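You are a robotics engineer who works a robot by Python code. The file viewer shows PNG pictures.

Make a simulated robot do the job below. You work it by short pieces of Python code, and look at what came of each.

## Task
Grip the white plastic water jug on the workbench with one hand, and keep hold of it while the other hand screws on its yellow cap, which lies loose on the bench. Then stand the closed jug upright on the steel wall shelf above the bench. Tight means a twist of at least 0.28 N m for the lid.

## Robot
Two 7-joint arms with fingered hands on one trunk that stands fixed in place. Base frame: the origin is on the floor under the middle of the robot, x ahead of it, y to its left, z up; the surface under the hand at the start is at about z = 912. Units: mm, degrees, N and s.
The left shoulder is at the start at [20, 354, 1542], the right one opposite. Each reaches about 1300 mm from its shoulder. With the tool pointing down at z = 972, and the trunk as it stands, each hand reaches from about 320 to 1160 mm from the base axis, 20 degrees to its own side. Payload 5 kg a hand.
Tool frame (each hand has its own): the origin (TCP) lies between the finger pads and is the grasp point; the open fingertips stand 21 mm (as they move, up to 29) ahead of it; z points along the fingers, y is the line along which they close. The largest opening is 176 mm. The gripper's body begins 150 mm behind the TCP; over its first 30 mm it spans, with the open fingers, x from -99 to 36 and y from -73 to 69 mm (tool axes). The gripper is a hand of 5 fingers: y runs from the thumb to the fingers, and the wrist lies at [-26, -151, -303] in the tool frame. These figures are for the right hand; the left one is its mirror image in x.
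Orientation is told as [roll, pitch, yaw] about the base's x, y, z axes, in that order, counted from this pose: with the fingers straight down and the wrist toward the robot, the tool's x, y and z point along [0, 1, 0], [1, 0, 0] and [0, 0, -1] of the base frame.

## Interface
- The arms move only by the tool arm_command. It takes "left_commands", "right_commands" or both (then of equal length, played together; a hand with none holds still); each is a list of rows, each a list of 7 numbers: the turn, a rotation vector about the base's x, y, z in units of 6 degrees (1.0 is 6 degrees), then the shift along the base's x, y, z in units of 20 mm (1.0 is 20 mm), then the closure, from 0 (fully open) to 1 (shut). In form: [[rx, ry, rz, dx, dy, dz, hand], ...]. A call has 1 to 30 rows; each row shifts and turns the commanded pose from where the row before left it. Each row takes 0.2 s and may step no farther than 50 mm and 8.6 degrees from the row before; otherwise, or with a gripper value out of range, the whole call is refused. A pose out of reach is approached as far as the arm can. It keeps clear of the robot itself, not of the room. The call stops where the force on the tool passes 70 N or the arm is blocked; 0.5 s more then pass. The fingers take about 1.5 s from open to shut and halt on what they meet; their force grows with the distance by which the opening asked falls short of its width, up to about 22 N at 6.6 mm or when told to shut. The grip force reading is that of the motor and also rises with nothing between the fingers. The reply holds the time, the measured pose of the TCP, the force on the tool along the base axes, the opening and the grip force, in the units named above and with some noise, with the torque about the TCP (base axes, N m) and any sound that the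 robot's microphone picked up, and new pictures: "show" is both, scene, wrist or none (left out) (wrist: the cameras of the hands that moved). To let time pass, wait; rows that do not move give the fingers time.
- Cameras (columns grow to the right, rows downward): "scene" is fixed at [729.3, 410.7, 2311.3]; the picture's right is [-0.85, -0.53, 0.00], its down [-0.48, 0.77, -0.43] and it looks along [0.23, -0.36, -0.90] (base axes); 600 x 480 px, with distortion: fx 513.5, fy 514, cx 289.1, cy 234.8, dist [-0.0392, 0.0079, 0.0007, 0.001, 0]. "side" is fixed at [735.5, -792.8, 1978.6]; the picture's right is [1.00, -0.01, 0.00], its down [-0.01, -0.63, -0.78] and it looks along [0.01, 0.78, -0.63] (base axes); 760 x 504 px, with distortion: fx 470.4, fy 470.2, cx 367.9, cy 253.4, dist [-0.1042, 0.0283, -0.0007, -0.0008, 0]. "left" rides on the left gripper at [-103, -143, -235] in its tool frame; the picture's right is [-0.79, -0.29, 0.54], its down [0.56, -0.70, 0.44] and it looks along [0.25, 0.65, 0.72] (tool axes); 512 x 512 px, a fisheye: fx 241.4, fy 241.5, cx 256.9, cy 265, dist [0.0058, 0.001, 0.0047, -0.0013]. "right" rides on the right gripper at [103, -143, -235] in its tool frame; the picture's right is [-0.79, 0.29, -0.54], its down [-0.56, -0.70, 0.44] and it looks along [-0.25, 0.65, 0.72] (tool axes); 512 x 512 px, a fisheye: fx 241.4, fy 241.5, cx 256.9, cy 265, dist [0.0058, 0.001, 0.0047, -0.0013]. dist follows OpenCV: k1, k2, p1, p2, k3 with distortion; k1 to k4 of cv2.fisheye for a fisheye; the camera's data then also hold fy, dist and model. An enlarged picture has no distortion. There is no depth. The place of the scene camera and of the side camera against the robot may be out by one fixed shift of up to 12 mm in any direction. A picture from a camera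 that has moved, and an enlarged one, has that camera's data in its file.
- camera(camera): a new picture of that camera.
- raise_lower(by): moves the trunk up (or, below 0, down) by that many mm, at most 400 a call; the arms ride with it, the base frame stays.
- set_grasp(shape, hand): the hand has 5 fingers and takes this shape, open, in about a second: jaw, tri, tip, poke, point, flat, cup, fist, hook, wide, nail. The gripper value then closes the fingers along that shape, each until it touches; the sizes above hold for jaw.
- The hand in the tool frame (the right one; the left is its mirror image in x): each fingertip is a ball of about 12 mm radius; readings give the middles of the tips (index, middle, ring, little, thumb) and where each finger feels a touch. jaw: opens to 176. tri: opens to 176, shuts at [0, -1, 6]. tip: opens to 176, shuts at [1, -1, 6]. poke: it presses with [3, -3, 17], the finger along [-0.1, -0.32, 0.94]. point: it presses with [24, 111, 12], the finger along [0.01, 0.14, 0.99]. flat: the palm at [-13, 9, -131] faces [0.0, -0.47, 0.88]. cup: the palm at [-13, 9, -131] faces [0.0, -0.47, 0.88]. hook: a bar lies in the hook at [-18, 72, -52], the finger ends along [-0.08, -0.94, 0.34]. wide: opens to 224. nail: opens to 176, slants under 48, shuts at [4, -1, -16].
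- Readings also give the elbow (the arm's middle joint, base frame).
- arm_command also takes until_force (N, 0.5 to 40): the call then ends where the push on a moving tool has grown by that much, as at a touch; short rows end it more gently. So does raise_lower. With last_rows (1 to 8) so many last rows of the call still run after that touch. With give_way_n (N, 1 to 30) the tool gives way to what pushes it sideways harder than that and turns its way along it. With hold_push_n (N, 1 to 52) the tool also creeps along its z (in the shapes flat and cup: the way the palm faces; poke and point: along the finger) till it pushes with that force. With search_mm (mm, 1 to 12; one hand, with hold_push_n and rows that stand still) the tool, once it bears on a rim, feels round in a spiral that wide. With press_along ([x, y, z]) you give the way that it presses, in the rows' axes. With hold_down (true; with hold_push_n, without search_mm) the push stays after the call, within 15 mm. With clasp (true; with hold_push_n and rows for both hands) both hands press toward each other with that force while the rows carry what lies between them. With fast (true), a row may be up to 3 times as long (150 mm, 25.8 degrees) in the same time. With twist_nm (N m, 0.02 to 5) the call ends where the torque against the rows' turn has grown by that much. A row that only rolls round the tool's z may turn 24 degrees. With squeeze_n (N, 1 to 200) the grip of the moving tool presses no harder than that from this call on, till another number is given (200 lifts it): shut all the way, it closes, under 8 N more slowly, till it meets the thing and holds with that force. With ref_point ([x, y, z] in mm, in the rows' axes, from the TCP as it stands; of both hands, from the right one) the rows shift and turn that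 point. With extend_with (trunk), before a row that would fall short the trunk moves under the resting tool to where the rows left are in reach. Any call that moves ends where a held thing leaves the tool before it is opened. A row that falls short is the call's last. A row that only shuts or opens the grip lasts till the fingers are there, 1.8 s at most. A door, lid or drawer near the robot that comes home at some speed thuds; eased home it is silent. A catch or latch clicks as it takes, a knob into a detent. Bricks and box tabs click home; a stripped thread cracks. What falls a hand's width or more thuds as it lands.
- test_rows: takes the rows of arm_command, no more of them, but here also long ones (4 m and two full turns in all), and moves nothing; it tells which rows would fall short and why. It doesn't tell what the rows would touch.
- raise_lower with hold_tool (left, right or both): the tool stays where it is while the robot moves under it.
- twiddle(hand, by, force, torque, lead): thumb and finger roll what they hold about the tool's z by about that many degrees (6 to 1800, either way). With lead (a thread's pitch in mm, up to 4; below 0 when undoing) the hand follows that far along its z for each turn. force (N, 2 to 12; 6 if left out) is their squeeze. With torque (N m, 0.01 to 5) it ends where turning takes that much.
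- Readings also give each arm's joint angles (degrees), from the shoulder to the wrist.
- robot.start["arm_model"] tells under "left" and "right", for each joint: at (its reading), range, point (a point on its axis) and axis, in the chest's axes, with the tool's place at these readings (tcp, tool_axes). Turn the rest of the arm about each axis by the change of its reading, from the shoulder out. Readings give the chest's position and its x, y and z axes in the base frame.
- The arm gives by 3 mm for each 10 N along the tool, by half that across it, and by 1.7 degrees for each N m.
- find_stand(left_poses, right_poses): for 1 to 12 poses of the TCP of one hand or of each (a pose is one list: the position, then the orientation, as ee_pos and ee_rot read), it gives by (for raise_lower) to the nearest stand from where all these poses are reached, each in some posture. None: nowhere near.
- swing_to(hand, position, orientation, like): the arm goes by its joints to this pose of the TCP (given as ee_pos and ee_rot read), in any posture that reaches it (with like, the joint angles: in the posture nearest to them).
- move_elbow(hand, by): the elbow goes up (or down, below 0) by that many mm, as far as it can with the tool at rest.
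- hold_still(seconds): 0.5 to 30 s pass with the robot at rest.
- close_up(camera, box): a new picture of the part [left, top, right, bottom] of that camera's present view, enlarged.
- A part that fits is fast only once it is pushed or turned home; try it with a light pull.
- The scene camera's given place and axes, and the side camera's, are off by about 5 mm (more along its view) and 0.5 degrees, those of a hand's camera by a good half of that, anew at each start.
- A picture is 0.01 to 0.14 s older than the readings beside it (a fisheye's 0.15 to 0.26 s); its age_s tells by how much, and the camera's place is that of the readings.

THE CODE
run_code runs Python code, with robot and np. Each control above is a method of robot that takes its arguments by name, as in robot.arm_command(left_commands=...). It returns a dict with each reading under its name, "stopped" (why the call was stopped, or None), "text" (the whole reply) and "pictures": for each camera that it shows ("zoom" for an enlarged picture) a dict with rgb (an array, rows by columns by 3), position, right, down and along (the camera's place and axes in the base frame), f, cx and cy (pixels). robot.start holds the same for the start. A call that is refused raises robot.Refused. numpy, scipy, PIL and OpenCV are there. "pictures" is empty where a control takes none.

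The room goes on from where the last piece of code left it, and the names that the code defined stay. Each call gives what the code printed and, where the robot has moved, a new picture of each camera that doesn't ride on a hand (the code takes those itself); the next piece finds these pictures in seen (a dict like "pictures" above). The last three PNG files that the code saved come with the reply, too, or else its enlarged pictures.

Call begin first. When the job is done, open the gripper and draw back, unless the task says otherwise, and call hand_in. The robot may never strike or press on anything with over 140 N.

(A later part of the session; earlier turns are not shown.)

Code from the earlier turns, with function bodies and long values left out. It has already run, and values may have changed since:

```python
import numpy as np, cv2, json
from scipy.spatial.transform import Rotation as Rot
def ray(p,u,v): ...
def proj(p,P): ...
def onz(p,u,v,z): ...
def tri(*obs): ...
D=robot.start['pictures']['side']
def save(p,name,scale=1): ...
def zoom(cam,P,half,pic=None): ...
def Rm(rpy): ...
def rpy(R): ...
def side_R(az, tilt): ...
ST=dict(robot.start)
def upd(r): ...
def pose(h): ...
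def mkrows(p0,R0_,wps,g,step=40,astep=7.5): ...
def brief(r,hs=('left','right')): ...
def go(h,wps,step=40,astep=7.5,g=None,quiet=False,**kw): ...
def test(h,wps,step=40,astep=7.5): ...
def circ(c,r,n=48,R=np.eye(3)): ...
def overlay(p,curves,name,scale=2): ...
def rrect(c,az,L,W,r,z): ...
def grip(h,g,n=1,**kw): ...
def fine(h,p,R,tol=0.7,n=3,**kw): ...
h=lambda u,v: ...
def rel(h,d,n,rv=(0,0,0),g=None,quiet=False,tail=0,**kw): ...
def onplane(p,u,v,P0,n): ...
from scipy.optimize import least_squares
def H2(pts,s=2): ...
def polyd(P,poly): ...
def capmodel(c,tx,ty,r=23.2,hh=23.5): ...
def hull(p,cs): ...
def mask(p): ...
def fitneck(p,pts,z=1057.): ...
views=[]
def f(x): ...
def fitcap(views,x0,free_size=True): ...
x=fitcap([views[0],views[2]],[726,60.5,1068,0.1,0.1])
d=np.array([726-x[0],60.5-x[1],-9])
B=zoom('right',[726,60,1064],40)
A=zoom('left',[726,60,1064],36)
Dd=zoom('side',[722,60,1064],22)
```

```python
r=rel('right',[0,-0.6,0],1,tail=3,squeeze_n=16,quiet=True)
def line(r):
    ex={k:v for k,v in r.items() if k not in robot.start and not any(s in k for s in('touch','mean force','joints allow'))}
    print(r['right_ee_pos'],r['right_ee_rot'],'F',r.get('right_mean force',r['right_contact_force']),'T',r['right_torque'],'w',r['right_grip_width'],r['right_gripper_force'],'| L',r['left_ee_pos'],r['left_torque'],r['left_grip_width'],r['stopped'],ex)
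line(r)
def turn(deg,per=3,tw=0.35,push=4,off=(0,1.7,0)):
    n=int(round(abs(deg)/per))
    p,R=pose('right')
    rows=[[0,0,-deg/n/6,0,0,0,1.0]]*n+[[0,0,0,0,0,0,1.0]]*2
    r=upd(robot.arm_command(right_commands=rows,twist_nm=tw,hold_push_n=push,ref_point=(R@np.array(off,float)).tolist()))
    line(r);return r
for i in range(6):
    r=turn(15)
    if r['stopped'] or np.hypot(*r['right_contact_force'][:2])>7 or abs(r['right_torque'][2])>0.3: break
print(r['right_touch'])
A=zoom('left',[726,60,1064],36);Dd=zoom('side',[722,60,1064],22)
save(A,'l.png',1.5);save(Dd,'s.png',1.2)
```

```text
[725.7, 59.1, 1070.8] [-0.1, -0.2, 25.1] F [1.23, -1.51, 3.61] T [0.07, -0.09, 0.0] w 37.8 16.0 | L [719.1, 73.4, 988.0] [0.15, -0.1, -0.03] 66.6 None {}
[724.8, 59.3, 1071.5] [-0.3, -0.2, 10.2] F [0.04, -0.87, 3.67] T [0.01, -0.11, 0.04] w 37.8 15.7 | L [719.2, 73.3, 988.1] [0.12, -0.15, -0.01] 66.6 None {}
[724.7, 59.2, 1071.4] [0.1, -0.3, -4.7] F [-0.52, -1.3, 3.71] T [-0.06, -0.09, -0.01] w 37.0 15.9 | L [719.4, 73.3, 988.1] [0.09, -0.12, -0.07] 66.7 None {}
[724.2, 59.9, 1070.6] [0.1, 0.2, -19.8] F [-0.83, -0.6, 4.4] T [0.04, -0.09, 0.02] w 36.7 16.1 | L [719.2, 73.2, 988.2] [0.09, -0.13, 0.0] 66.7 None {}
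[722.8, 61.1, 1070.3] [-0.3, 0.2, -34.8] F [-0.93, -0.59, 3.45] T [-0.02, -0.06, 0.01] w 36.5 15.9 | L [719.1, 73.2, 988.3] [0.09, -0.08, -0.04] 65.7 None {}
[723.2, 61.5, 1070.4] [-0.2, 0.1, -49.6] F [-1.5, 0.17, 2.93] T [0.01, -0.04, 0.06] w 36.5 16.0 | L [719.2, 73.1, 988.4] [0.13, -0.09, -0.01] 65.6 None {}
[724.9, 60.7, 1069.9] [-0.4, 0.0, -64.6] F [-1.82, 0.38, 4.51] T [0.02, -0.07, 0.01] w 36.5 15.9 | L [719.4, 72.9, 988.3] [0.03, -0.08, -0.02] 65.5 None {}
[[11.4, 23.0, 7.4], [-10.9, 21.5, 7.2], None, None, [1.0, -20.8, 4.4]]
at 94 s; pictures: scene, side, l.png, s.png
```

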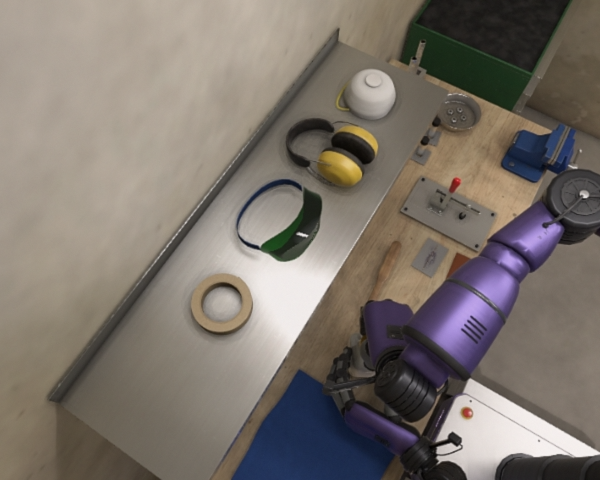

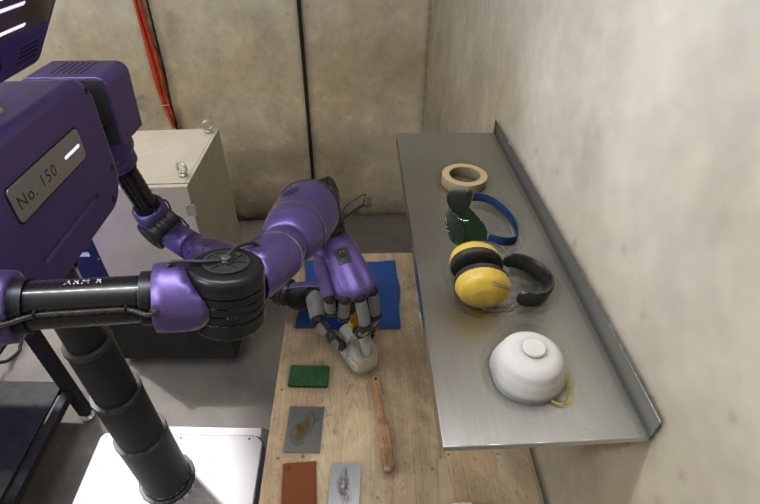

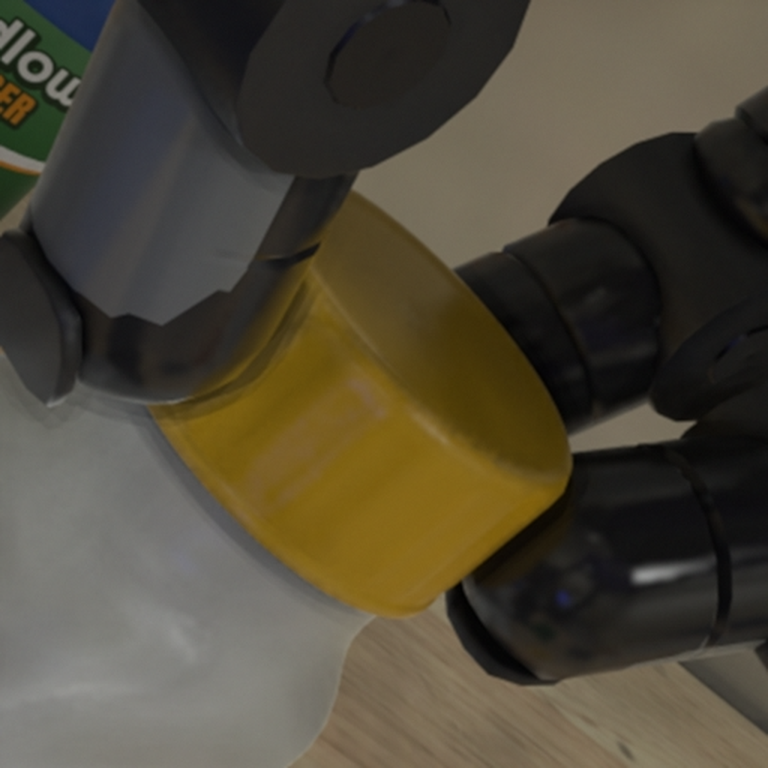

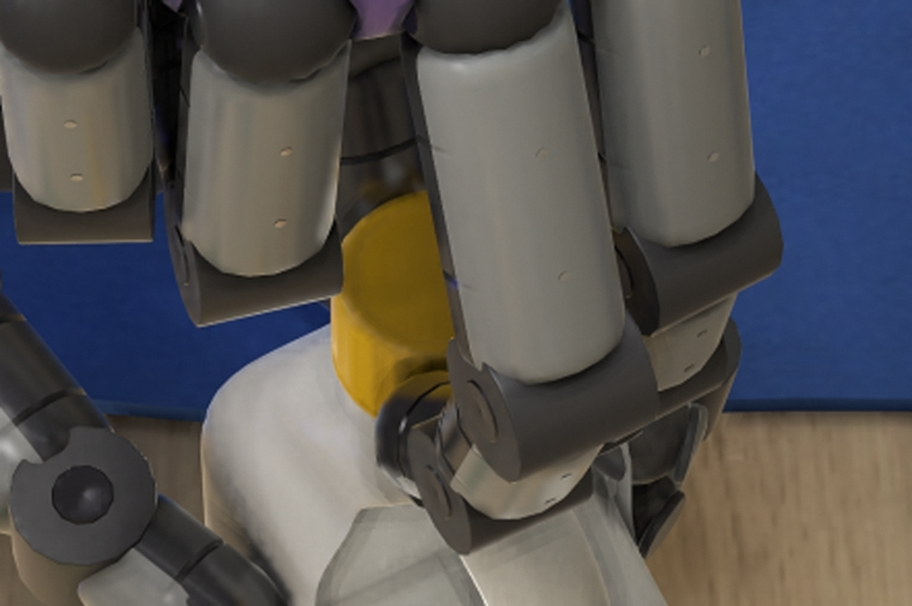

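```python
def regrip(yaw,z,cxy=(726,60)):
    r=grip('right',0.64,3);line(r)
    p,R=pose('right');y0=ST['right_ee_rot'][2]
    wps=[]
    for y in np.linspace(y0,yaw,4)[1:]:
        Rr=Rm([0,0,y]);wps.append((np.array([*cxy,z+2])-Rr@[0,1.5,0],Rr))
    wps.append((wps[-1][0]-[0,0,2],Rr))
    r=go('right',wps,astep=7,quiet=True);
    r=grip('right',0.64,2);line(r)
    p,R=pose('right');e=wps[-1][0]-p
    if np.linalg.norm(e)>1.5: r=rel('right',e*0.7,1,tail=2,quiet=True);line(r)
    r=grip('right',0.72,1)
    r=grip('right',1.0,6,squeeze_n=16);line(r);print(r.get('right_touch'))
    F=np.array(r['right_mean force'])
    if np.hypot(*F[:2])>2:
        r=rel('right',[F[0]*0.2,F[1]*0.2,0],1,tail=3,quiet=True);line(r)
    return r
r=regrip(25,1070)
A=zoom('left',[726,60,1064],36);save(A,'l0.png',1.2)
ok=r.get('right_touch') and sum(t is not None for t in r['right_touch'])>=3
if ok:
    for i in range(6):
        r=turn(15)
        if r['stopped'] or np.hypot(*r['right_contact_force'][:2])>7 or abs(r['right_torque'][2])>0.3: break
print(r['right_touch'])
A=zoom('left',[726,60,1064],36);Dd=zoom('side',[722,60,1064],22)
save(A,'l.png',1.2);save(Dd,'s.png',1.0)
```

```text
[724.1, 62.8, 1069.1] [-0.4, 0.1, -64.6] F [-0.33, 0.13, 0.88] T [0.01, -0.02, 0.0] w 63.6 0.0 | L [719.3, 72.9, 988.3] [0.02, -0.13, -0.05] 65.5 None {}
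[723.7, 56.1, 1070.1] [0.3, 0.0, 24.6] F [-0.01, -0.21, 0.14] T [-0.05, 0.0, 0.0] w 63.6 0.0 | L [719.3, 73.0, 988.4] [0.15, -0.12, 0.0] 65.2 None {}
[726.1, 60.0, 1071.2] [0.3, 0.0, 24.6] F [0.53, -0.08, -0.15] T [0.01, 0.02, -0.01] w 63.6 0.0 | L [719.3, 73.0, 988.4] [0.13, -0.09, -0.02] 65.2 None {}
[726.0, 60.1, 1070.8] [0.2, -0.1, 24.5] F [-0.35, -0.15, 0.16] T [0.02, 0.0, -0.07] w 38.3 16.2 | L [719.4, 73.0, 988.4] [0.12, -0.11, -0.03] 65.3 None {}
[[10.7, 21.9, 6.4], [-9.9, 22.1, 5.8], None, None, [-0.1, -23.1, 4.8]]
[724.7, 60.9, 1070.2] [0.3, -0.3, 10.1] F [-1.03, -1.77, 4.57] T [-0.04, 0.03, 0.06] w 38.3 16.3 | L [719.3, 73.0, 988.4] [0.11, -0.14, -0.01] 65.3 None {}
[724.8, 60.7, 1070.4] [0.3, 0.1, -5.0] F [-0.17, -1.27, 3.62] T [0.05, 0.01, 0.08] w 36.9 15.8 | L [719.4, 73.1, 988.4] [0.14, -0.25, -0.04] 65.5 None {}
[724.5, 61.2, 1070.2] [0.4, 0.1, -20.3] F [-0.65, -0.93, 4.33] T [0.01, -0.04, 0.03] w 37.1 16.4 | L [719.3, 73.2, 988.4] [0.14, -0.21, -0.04] 65.5 None {}
[724.8, 61.5, 1069.8] [0.2, -0.1, -35.3] F [-0.14, -1.94, 3.91] T [0.03, -0.09, 0.02] w 38.4 15.8 | L [719.3, 73.2, 988.5] [0.05, -0.11, -0.03] 65.5 None {}
[725.0, 61.8, 1069.7] [0.4, 0.1, -50.2] F [-0.02, -1.25, 4.16] T [-0.02, -0.09, 0.02] w 37.2 16.2 | L [719.1, 73.0, 988.5] [0.07, -0.17, -0.03] 65.5 None {}
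[725.1, 62.0, 1069.8] [0.2, -0.3, -65.0] F [-1.32, -0.97, 3.85] T [-0.04, 0.0, 0.02] w 36.6 15.9 | L [719.2, 73.1, 988.5] [0.07, -0.18, -0.04] 65.5 None {}
[[11.5, 22.3, 6.9], [-10.0, 22.6, 6.3], None, None, [-1.2, -22.9, 5.2]]
at 114 s; pictures: scene, side, l0.png, l.png, s.png
```

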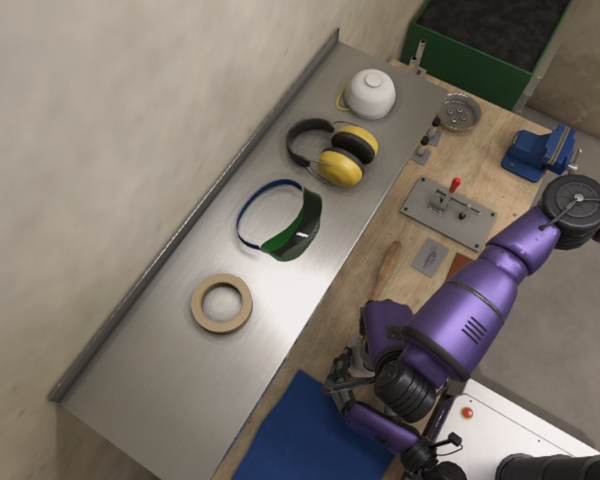

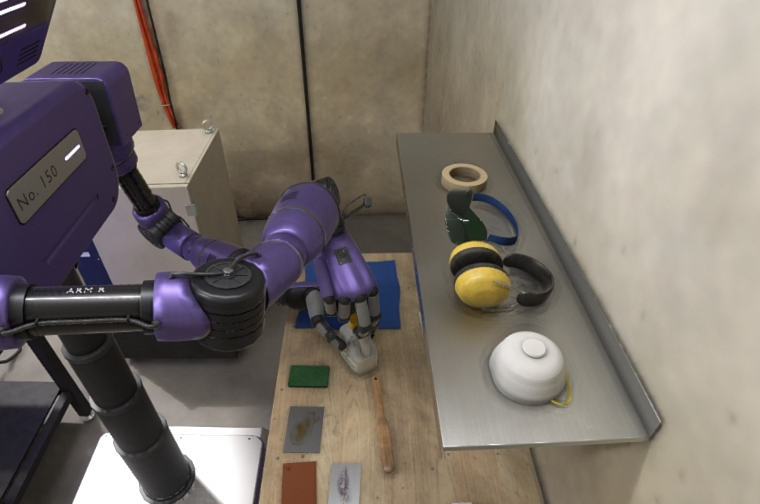

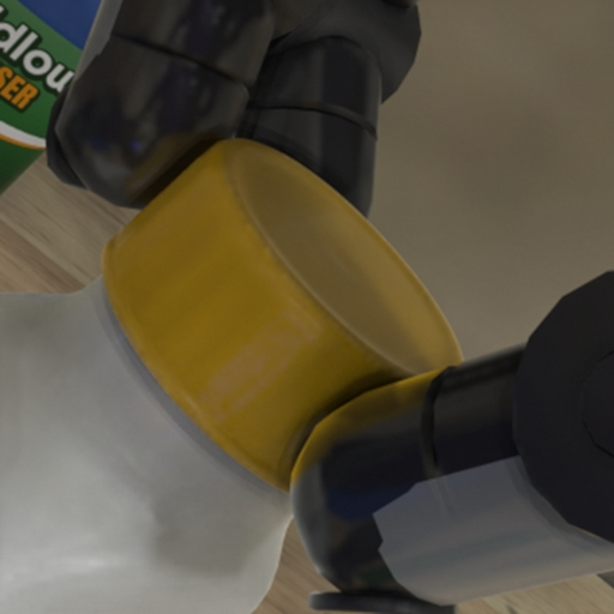

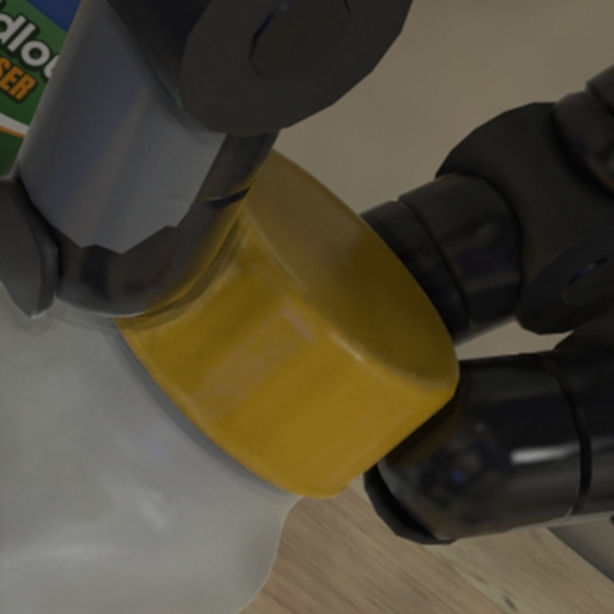

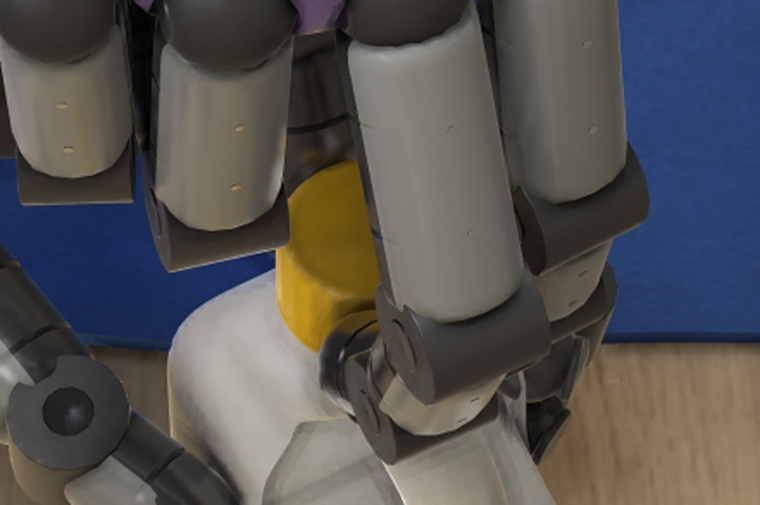

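```python
tot=180;done=False
for k in range(2):
    r=regrip(25,1068.5-0.7*k,cxy=(726.5,61))
    y0=ST['right_ee_rot'][2]
    if not (r.get('right_touch') and sum(t is not None for t in r['right_touch'])>=3): break
    for i in range(6):
        r=turn(15,off=(0,0.8,0))
        if r['stopped'] or np.hypot(*r['right_contact_force'][:2])>7 or abs(r['right_torque'][2])>0.25: done=True;break
    tot+=y0-ST['right_ee_rot'][2];print('total',tot)
    if done: break
print(r['text'])
A=zoom('left',[726,60,1064],36);Dd=zoom('side',[722,60,1064],22)
save(A,'l.png',1.2);save(Dd,'s.png',1.0)
```

```text
[725.3, 61.1, 1069.9] [0.2, -0.3, -65.1] F [-0.2, 0.0, -0.05] T [0.0, 0.0, 0.01] w 63.0 0.1 | L [719.2, 73.2, 988.5] [0.1, -0.14, 0.02] 65.5 None {}
[726.2, 60.9, 1066.2] [0.2, 0.2, 24.7] F [0.14, -0.43, -0.06] T [0.01, 0.02, 0.01] w 63.3 0.0 | L [719.2, 73.1, 988.5] [0.16, -0.1, 0.1] 65.5 None {}
[725.3, 61.5, 1066.7] [0.2, 0.2, 24.7] F [-0.2, -0.49, 0.3] T [-0.01, 0.0, -0.02] w 63.3 0.0 | L [719.2, 73.1, 988.5] [0.1, -0.1, -0.01] 65.5 None {}
[725.6, 61.8, 1066.8] [0.2, 0.2, 24.7] F [0.92, 0.39, 0.17] T [0.02, -0.07, 0.02] w 39.4 15.8 | L [718.4, 72.4, 989.8] [0.15, -0.23, -0.05] 65.5 None {}
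[[10.9, 20.7, 7.5], [-10.8, 20.8, 7.0], None, None, [-0.4, -22.9, 4.8]]
[726.8, 61.9, 1067.3] [0.0, 0.1, 9.8] F [1.51, -0.51, 4.58] T [0.03, -0.06, 0.09] w 39.4 16.1 | L [718.2, 72.3, 989.8] [0.14, -0.24, -0.06] 65.5 None {}
[727.3, 62.0, 1067.1] [0.1, 0.3, -5.1] F [0.77, -0.11, 4.27] T [0.05, -0.03, 0.06] w 39.8 15.3 | L [718.3, 72.3, 989.9] [0.15, -0.15, -0.04] 65.5 None {}
[727.0, 61.9, 1067.1] [0.1, 0.3, -19.8] F [1.74, -0.41, 4.51] T [-0.01, -0.02, 0.1] w 38.6 16.1 | L [718.2, 72.4, 989.8] [0.13, -0.21, -0.06] 65.6 None {}
[726.9, 61.8, 1067.0] [0.0, 0.3, -34.8] F [2.98, -1.16, 4.51] T [0.01, -0.03, 0.03] w 38.3 16.4 | L [718.2, 72.4, 989.8] [0.18, -0.25, -0.09] 65.6 None {}
[726.6, 62.3, 1065.9] [0.3, 0.4, -49.7] F [3.15, -0.83, 4.61] T [-0.04, -0.03, 0.19] w 39.9 16.2 | L [718.9, 72.8, 989.2] [0.14, -0.23, -0.21] 65.7 None {}
[726.8, 62.1, 1065.8] [0.1, 0.3, -64.3] F [2.6, -0.21, 4.41] T [-0.02, -0.05, 0.46] w 39.7 16.5 | L [718.8, 72.7, 989.3] [0.09, -0.24, -0.34] 65.6 None {}
total 269.0
time: 134.2
left_ee_pos: [718.8, 72.7, 989.3]
left_ee_rot: [-74.6, -0.4, 31.3]
left_contact_force: [-1.7, 0.5, 0.9]
left_mean force: [-2.27, 0.43, 0.22]
left_torque: [0.09, -0.24, -0.34]
left_grip_width: 65.6
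left_gripper_force: 22.0
left_shape: jaw
left_fingertips: [[-11.2, 45.1, 6.6], [17.9, 46.6, 7.4], [48.2, 46.2, 1.6], [74.2, 43.8, -21.2], [-0.4, -47.8, 5.6]]
left_touch: [[-8.1, 36.2, 7.1], [20.7, 37.1, 7.2], [47.9, 35.0, 1.5], -, [-0.1, -36.8, 6.6]]
left_joint angles: [-1.6, 20.5, -32.7, 105.6, -30.4, -20.3, 127.7]
left_elbow: [37.9, 511.2, 1065.1]
right_ee_pos: [726.8, 62.1, 1065.8]
right_ee_rot: [0.1, 0.3, -64.3]
right_contact_force: [2.2, 0.1, 4.8]
right_mean force: [2.6, -0.21, 4.41]
right_torque: [-0.02, -0.05, 0.46]
right_grip_width: 39.7
right_gripper_force: 16.5
right_shape: tri
right_fingertips: [[16.0, 29.2, 6.4], [-15.1, 31.9, 5.9], [-43.9, -7.3, -114.6], [-65.2, -8.5, -122.9], [-1.3, -33.5, 3.9]]
right_touch: [[10.6, 22.5, 6.4], [-13.0, 21.7, 6.2], -, -, [-0.5, -22.1, 4.1]]
right_joint angles: [80.3, -6.9, -97.1, 71.9, -120.1, 111.0, -38.0]
right_elbow: [506.2, -257.3, 1451.7]
right joints allow a turn about the tool's z of: [50.0, -120.0]
trunk travel left (down, up): [-696.0, 105.0]
chest position: [22.3, -0.1, 1538.9]
chest axes: [[0.9999, 0.0, -0.0159], [0.0, 1.0, 0.0001], [0.0159, -0.0001, 0.9999]]
at 134 s; pictures: scene, side, l.png, s.png
```

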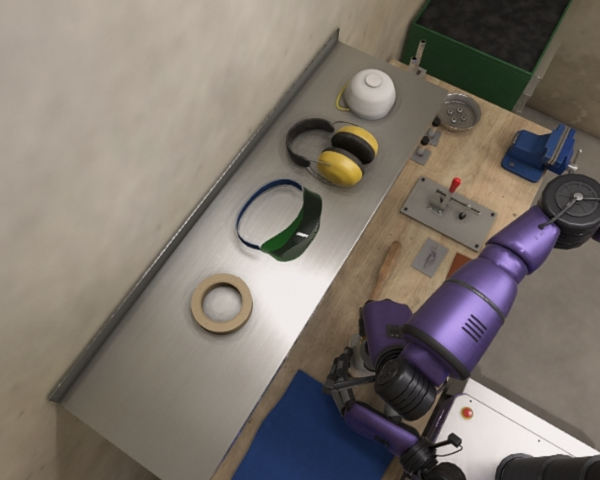

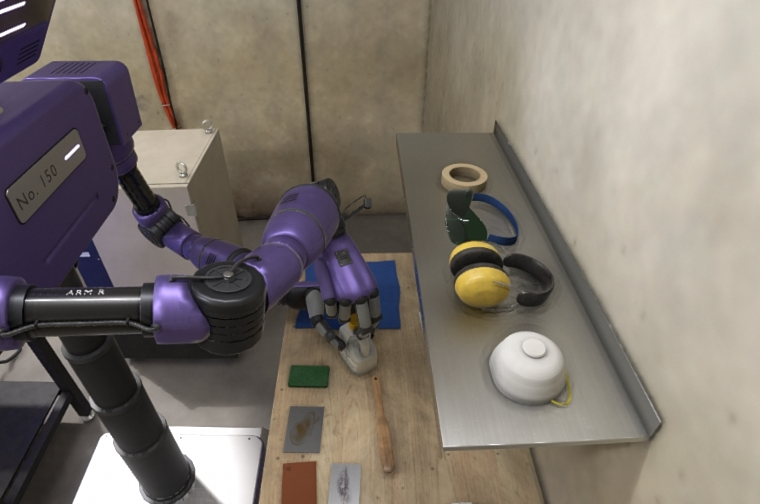

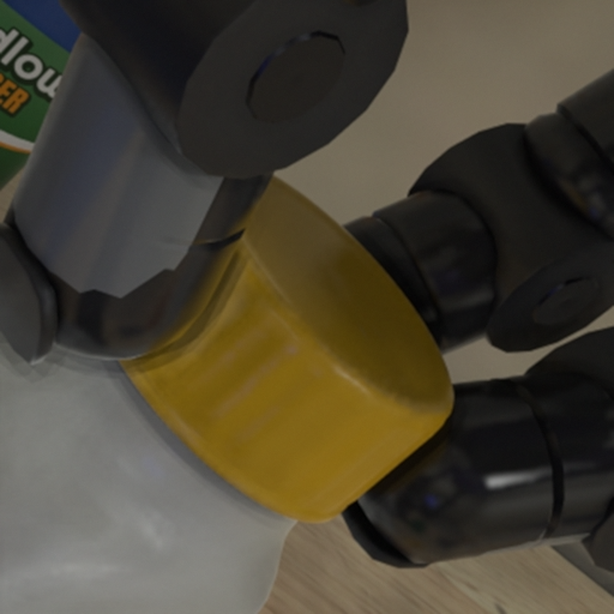

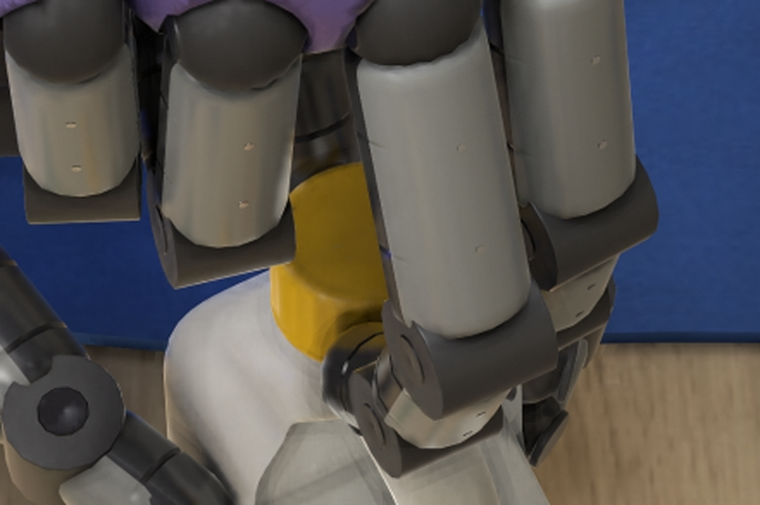

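```python
def avgT(n=5):
    Ts=[];Ls=[]
    for i in range(n):
        r=upd(robot.hold_still(seconds=0.5));Ts.append(r['right_torque']);Ls.append(r['left_torque'])
    print('mean torque R',np.mean(Ts,0).round(3),'L',np.mean(Ls,0).round(3),'F',r['right_mean force'],'yaw',r['right_ee_rot'][2]);return np.mean(Ts,0)[2]
avgT()
r=regrip(20,1068,cxy=(727,61))
t0=avgT(3)
if r.get('right_touch') and sum(t is not None for t in r['right_touch'])>=3:
    for i in range(10):
        r=turn(3,per=1.5,tw=0.4,off=(0,0,0))
        if r['stopped'] or r['right_torque'][2]>0.42: break
    avgT()
print(r['right_touch'])
A=zoom('left',[726,60,1060],40);Dd=zoom('side',[722,60,1060],22)
save(A,'l.png',1.5);save(Dd,'s.png',1.2)
```

```text
mean torque R [-0.02 -0.04  0.44] L [ 0.11 -0.23 -0.33] F [0.77, -0.81, 4.32] yaw -64.2
[725.5, 60.8, 1066.6] [0.0, 0.3, -64.2] F [0.18, 0.09, -0.02] T [0.02, -0.01, 0.0] w 64.6 0.1 | L [718.2, 72.8, 989.6] [0.09, -0.2, -0.03] 66.1 None {}
[727.0, 62.3, 1065.2] [0.1, -0.1, 19.0] F [-0.14, 0.02, 0.18] T [0.03, -0.02, -0.01] w 64.6 0.0 | L [718.1, 72.7, 989.8] [0.09, -0.16, -0.01] 66.1 None {}
[724.3, 61.6, 1066.5] [0.1, -0.1, 19.0] F [-0.3, -0.24, -0.1] T [-0.01, 0.01, 0.03] w 64.6 0.1 | L [718.1, 72.7, 989.7] [0.1, -0.16, -0.01] 66.0 None {}
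[724.1, 61.7, 1066.7] [0.1, -0.1, 19.0] F [-0.36, 0.15, 0.14] T [-0.02, -0.04, 0.01] w 38.1 14.7 | L [718.2, 72.6, 989.9] [0.02, -0.13, -0.02] 66.4 None {}
[[10.3, 20.8, 6.2], [-11.4, 22.9, 5.3], None, None, [0.6, -22.1, 4.8]]
mean torque R [-0.02  0.03  0.03] L [ 0.05 -0.13 -0.02] F [-1.27, 0.02, -0.49] yaw 19.0
[723.8, 61.9, 1066.2] [0.3, -0.2, 16.5] F [-2.76, 1.52, 4.12] T [-0.03, 0.03, 0.17] w 36.9 16.0 | L [718.0, 72.5, 989.9] [0.11, -0.21, -0.15] 66.4 None {}
[725.2, 62.6, 1065.4] [0.2, 0.0, 13.8] F [-2.27, 1.26, 4.01] T [0.02, 0.01, 0.27] w 36.7 15.9 | L [718.0, 72.5, 989.9] [0.06, -0.17, -0.27] 66.4 None {}
[725.1, 62.9, 1065.3] [0.3, 0.0, 10.7] F [-2.54, 1.35, 4.11] T [0.01, 0.01, 0.48] w 36.1 15.6 | L [717.9, 72.5, 990.0] [0.05, -0.2, -0.33] 66.4 None {}
mean torque R [ 0.02 -0.01  0.46] L [ 0.05 -0.22 -0.39] F [-2.01, -0.28, 4.31] yaw 10.9
[[9.8, 20.8, 6.9], [-11.3, 22.8, 5.1], None, None, [-1.1, -22.3, 4.6]]
at 154 s; pictures: scene, side, l.png, s.png
```

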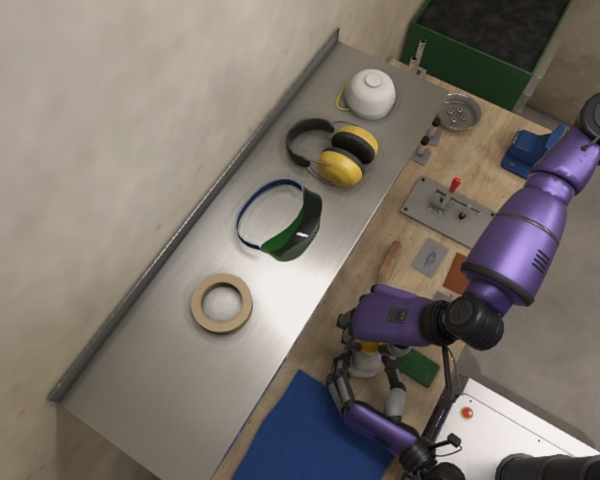

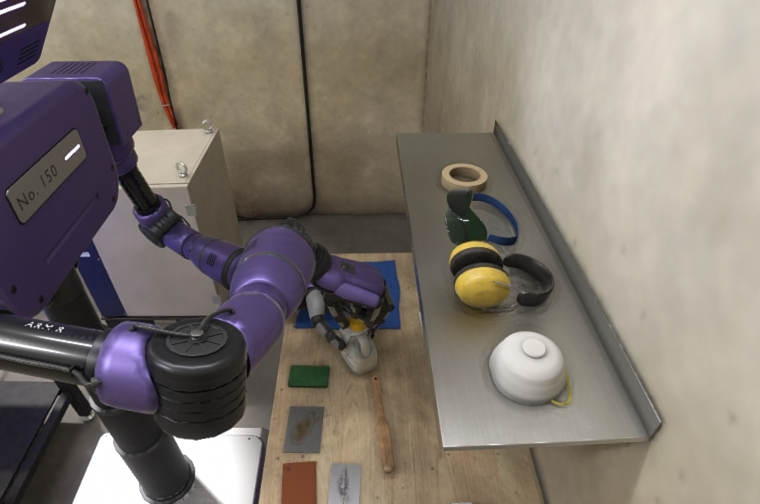

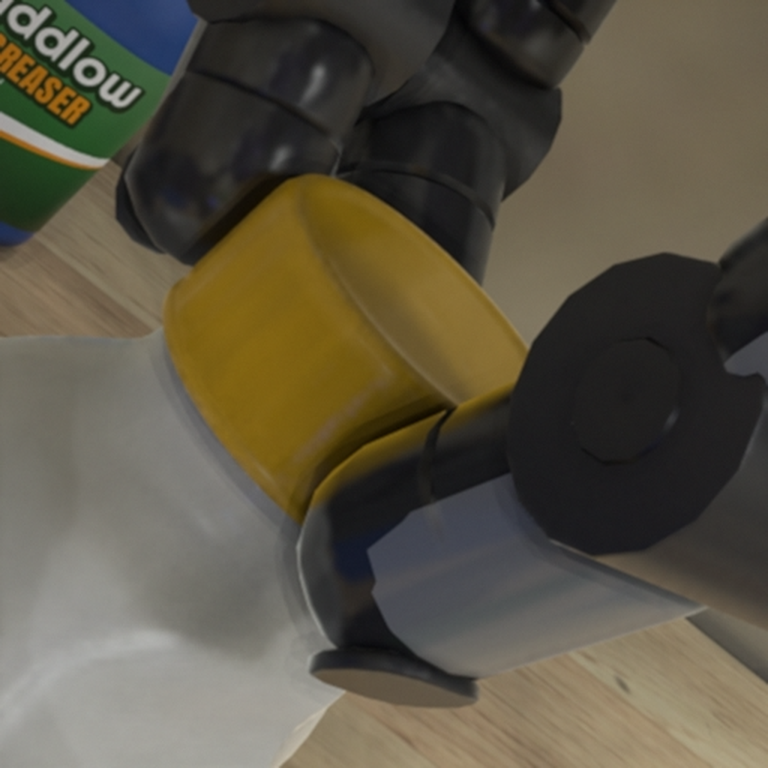

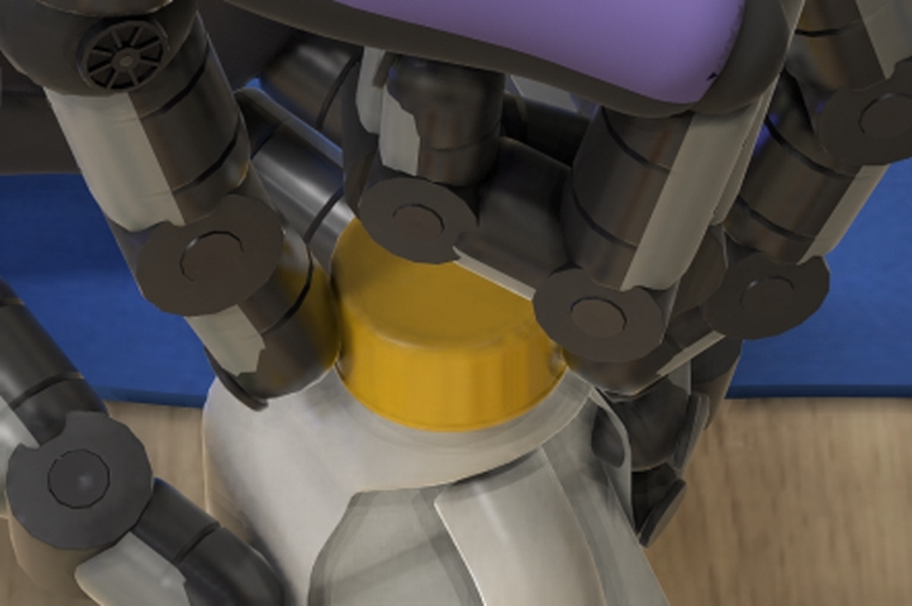

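```python
r=grip('right',0.58,4);line(r)
r=rel('right',[0,0,60],6)
r=go('right',[([680,-80,1150],Rm([0,0,5])),([620,-280,1160],Rm([0,0,0]))],step=25)
print('cabinet',onz(D,105,358,0),onz(D,238,358,0),onz(D,252,300,0))
pL,RLh=pose('left')
def Rz(a): return Rot.from_euler('z',a,degrees=True).as_matrix()
dz=1380-902
path=[(pL+[0,0,60],RLh),([700,380,1150],Rz(20)@RLh),([700,410,pL[2]+dz+50],Rz(25)@RLh),([935,410,pL[2]+dz+50],Rz(25)@RLh),([935,410,pL[2]+dz],Rz(25)@RLh)]
test('left',path,step=48)
zs=zoom('side',[722,60,990],45);save(zs,'s.png',1.2)
ZLhold=zoom('left',[726,60,1020],60);save(ZLhold,'l.png',1.4)
zs=zoom('scene',[950,380,1380],130);save(zs,'z.png',1.3)
```

```text
[725.0, 62.4, 1068.0] [0.4, -0.1, 10.9] F [-0.33, 0.07, 0.16] T [-0.04, -0.01, 0.04] w 73.1 0.1 | L [718.4, 72.5, 989.7] [0.05, -0.25, -0.03] 66.1 None {}
t 158.6 stopped: None
right pos [725.7, 60.1, 1123.2] rot [-0.1, -0.2, 9.9] F [0.3, 0.0, -0.1] T [-0.01, 0.05, -0.01] w 73.1 gf 0.1 
   q [91.4, 13.8, -103.7, 102.5, -131.0, 72.9, -90.5] elb [517.3, -438.1, 1539.2]
{'left_touch': [[-7.9, 35.5, 7.3], [19.7, 37.5, 7.4], [48.3, 35.4, 0.6], None, [-0.6, -37.3, 5.4]], "right joints allow a turn about the tool's z of": [130.0, -50.0]}
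t 162.1 stopped: None
right pos [618.3, -279.8, 1160.6] rot [0.5, -0.2, 0.1] F [-0.6, -1.0, -0.5] T [0.07, 0.03, -0.02] w 73.4 gf 0.2 
   q [96.6, 55.5, -108.0, 135.4, -135.5, 74.3, -90.5] elb [331.5, -746.9, 1564.8]
{'left_touch': [[-8.3, 35.9, 7.1], [20.5, 36.9, 6.9], [47.8, 35.0, 1.4], None, [-1.0, -37.0, 5.4]], "right joints allow a turn about the tool's z of": [290.0, -50.0]}
cabinet [-663.48  786.73   -0.  ] [ 68.34 793.01   0.  ] [  67.43 1233.34   -0.  ]
24 left hand would fall short: row 15, 16 (row 15: joint 4 at its end (1 is at the shoulder); short by 12.0 mm and 0.0 degrees; another posture of the arm reaches the last pose; with extend_with the robot looks for a place from which the rows are in reach)
left fingertips at the last pose, as now bent (base frame): [[969.0, 443.0, 1476.0], [963.0, 449.0, 1446.0], [951.0, 455.0, 1421.0], [927.0, 469.0, 1402.0], [914.0, 368.0, 1466.0]]
at 162 s; pictures: scene, side, s.png, l.png, z.png
```

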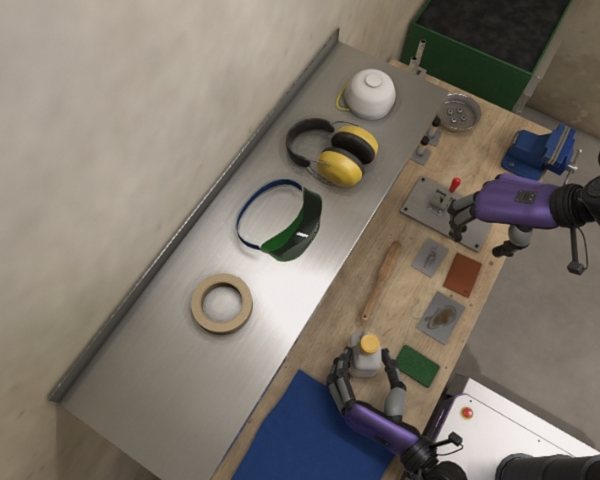

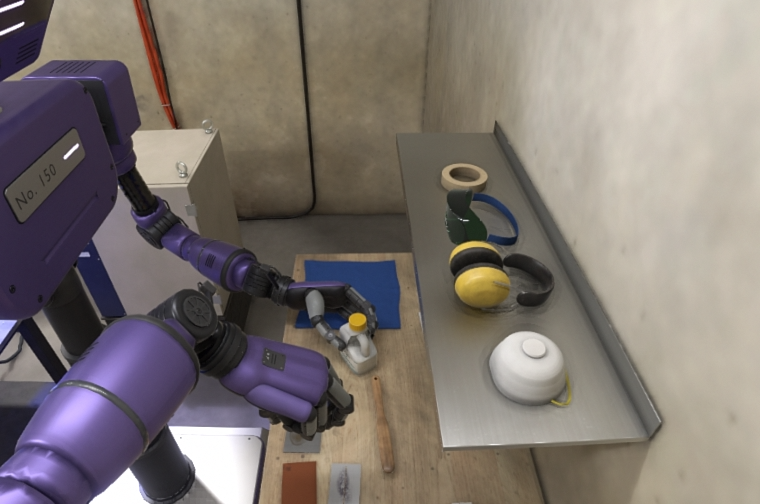

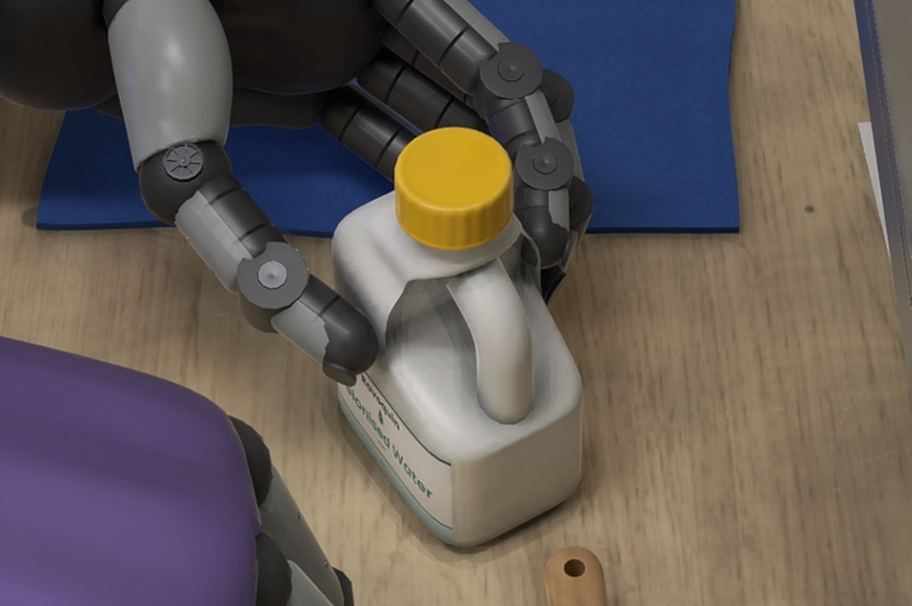

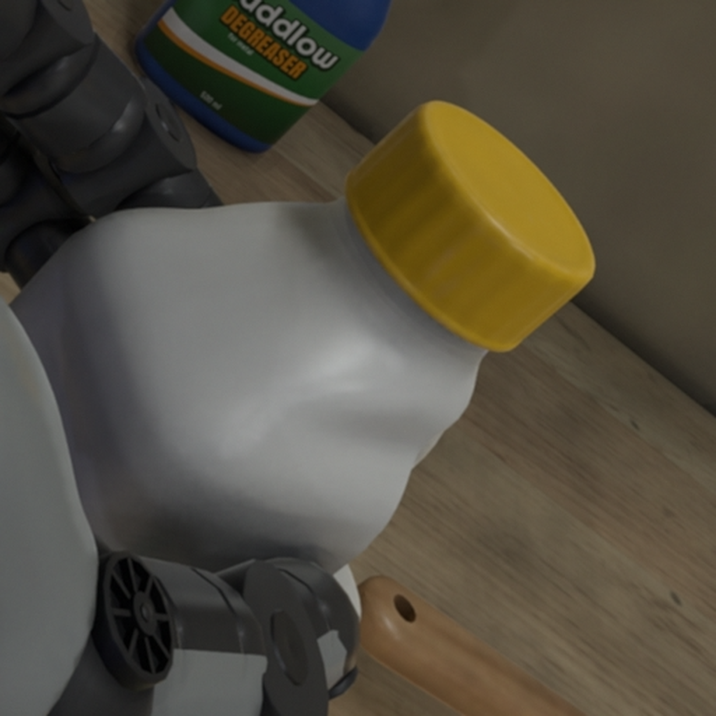

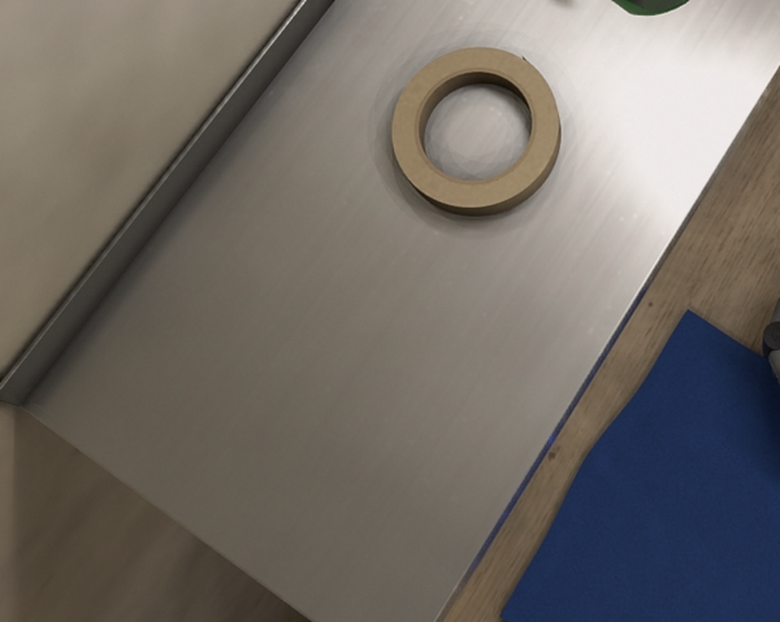

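```python
for z in (1000,1100,1200,1300): print(z,proj(D,[[68,793,z],[68,1233,z]]).round())
path=[(pL+[0,0,60],RLh),([715,300,1150],Rz(5)@RLh),([730,400,1330],Rz(8)@RLh),([730,410,pL[2]+dz+50],Rz(8)@RLh),([945,410,pL[2]+dz+50],Rz(20)@RLh),([945,410,pL[2]+dz],Rz(20)@RLh)]
test('left',path,step=48)
r=rel('left',[0,0,30],10,tail=4);print(r['left_fingertips'])
zl=zoom('left',pose('left')[0]+[7,-12,30],60)
save(np.concatenate([ZLhold['rgb'],zl['rgb']],1),'l.png',1.4)
zs=zoom('side',[722,60,1010],45);save(zs,'s.png',1.2)
```

```text
1000 [[194. 197.]
 [220. 148.]]
1100 [[188. 175.]
 [216. 128.]]
1200 [[182. 151.]
 [212. 107.]]
1300 [[176. 126.]
 [208.  85.]]
24 every row is in reach
left fingertips at the last pose, as now bent (base frame): [[982.0, 439.0, 1476.0], [976.0, 446.0, 1446.0], [965.0, 453.0, 1421.0], [942.0, 469.0, 1401.0], [920.0, 369.0, 1466.0]]
t 164.9 stopped: None
left pos [719.8, 73.6, 1017.2] rot [-74.5, 0.1, 31.8] F [-0.4, 0.4, -8.2] T [0.08, 0.06, 0.0] w 66.2 gf 21.8 
   q [-0.6, 21.9, -33.6, 109.3, -27.1, -24.6, 126.1] elb [43.0, 521.9, 1068.2]
{'left_mean force': [-0.16, -0.04, -7.99], 'left_touch': [[-7.9, 35.8, 6.5], [19.6, 37.7, 7.1], [47.2, 35.6, 0.9], None, [-0.7, -37.1, 5.1]], 'right_mean force': [-0.37, 0.06, 0.03], "left joints allow a turn about the tool's z of": [300.0, -150.0]}
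[[-10.5, 45.0, 7.4], [19.9, 47.0, 6.5], [48.2, 45.1, 1.1], [74.2, 43.8, -21.2], [1.2, -47.5, 5.2]]
at 165 s; pictures: scene, side, l.png, s.png
```

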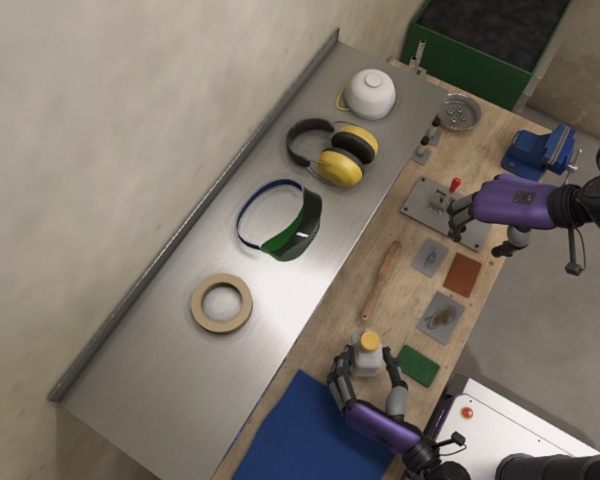

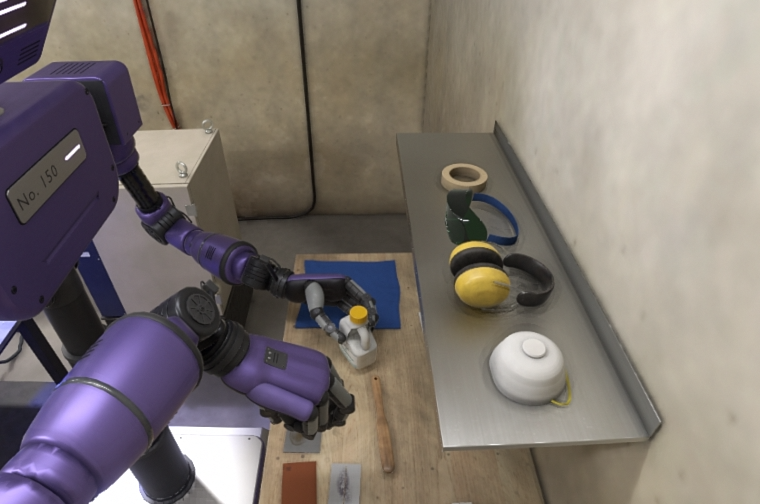

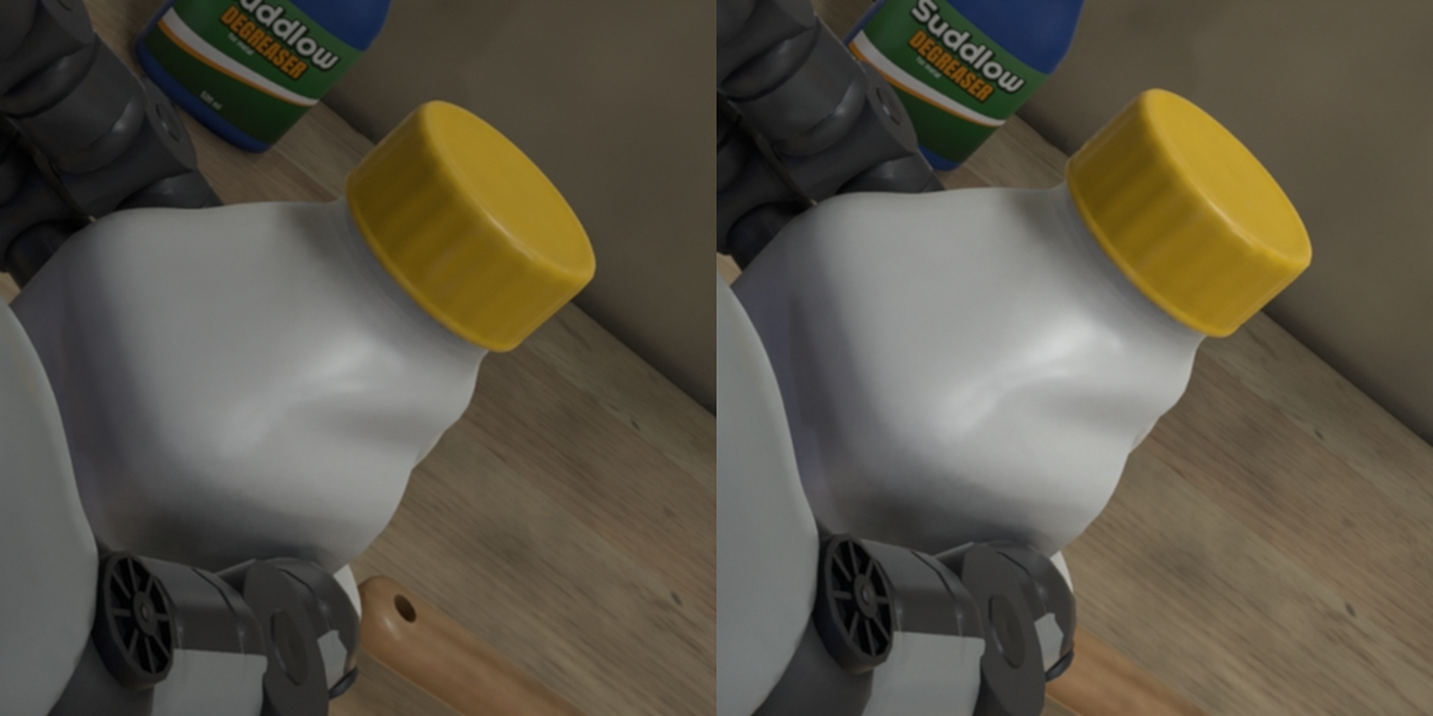

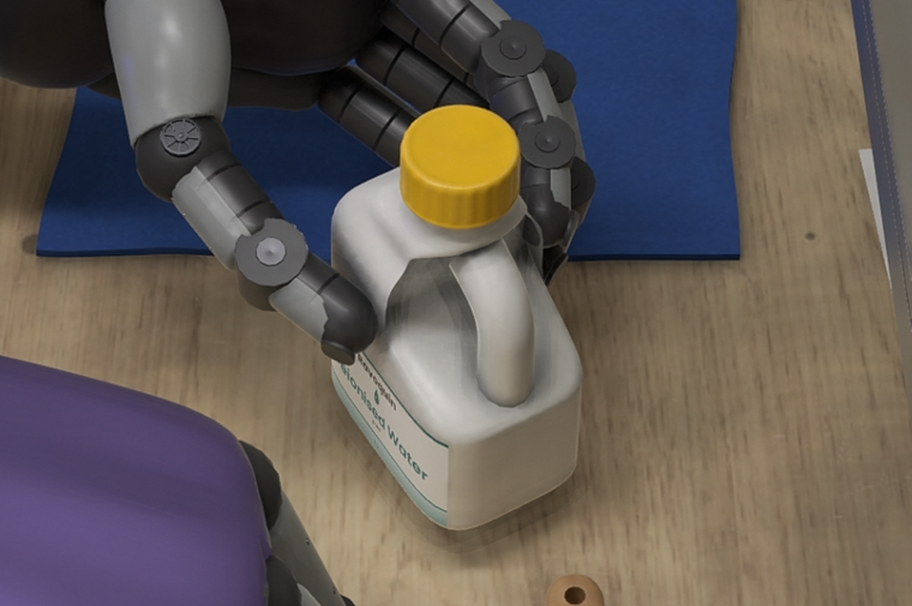

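```python
stages=[([718,140,1150],Rz(2)@RLh),([725,230,1270],Rz(5)@RLh),([730,330,1400],Rz(8)@RLh),([730,390,pL[2]+dz+50],Rz(8)@RLh)]
test('left',stages+path[-2:],step=48)
for s_ in stages:
    r=go('left',[s_],step=15,astep=3)
    e=r['left_elbow']
    if r['stopped'] or (e[1]>690 and e[2]<1200 and e[0]<170) or r['left_contact_force'][2]>-6: print('halt');break
a=robot.camera(camera='left')['pictures']['left'];save(a,'l.png',1.5)
```

```text
22 every row is in reach
left fingertips at the last pose, as now bent (base frame): [[980.0, 439.0, 1478.0], [975.0, 445.0, 1449.0], [964.0, 452.0, 1424.0], [941.0, 469.0, 1404.0], [919.0, 369.0, 1467.0]]
t 167.4 stopped: None
left pos [716.0, 139.7, 1151.5] rot [-74.4, -0.3, 33.7] F [-0.1, -0.9, -8.3] T [0.09, 0.05, -0.02] w 65.1 gf 21.9 
   q [4.0, 33.8, -33.0, 125.2, -15.2, -38.8, 125.4] elb [80.5, 615.1, 1115.8]
{'left_touch': [[-8.3, 35.8, 6.9], [20.4, 36.5, 6.9], [48.8, 34.2, 1.2], None, [0.2, -37.7, 6.2]], "left joints allow a turn about the tool's z of": [310.0, -120.0]}
t 169.8 stopped: None
left pos [728.5, 228.8, 1269.3] rot [-74.6, -0.9, 36.6] F [0.0, -0.2, -8.0] T [0.1, 0.02, -0.04] w 65.0 gf 22.3 
   q [8.9, 45.5, -26.1, 134.3, -1.8, -47.2, 126.7] elb [106.4, 699.7, 1183.8]
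{'left_touch': [[-8.1, 36.6, 6.5], [19.2, 36.0, 7.6], [48.3, 34.2, 0.8], None, [0.4, -37.5, 5.7]], "left joints allow a turn about the tool's z of": [330.0, -100.0]}
halt
at 170 s; pictures: scene, side, l.png
```

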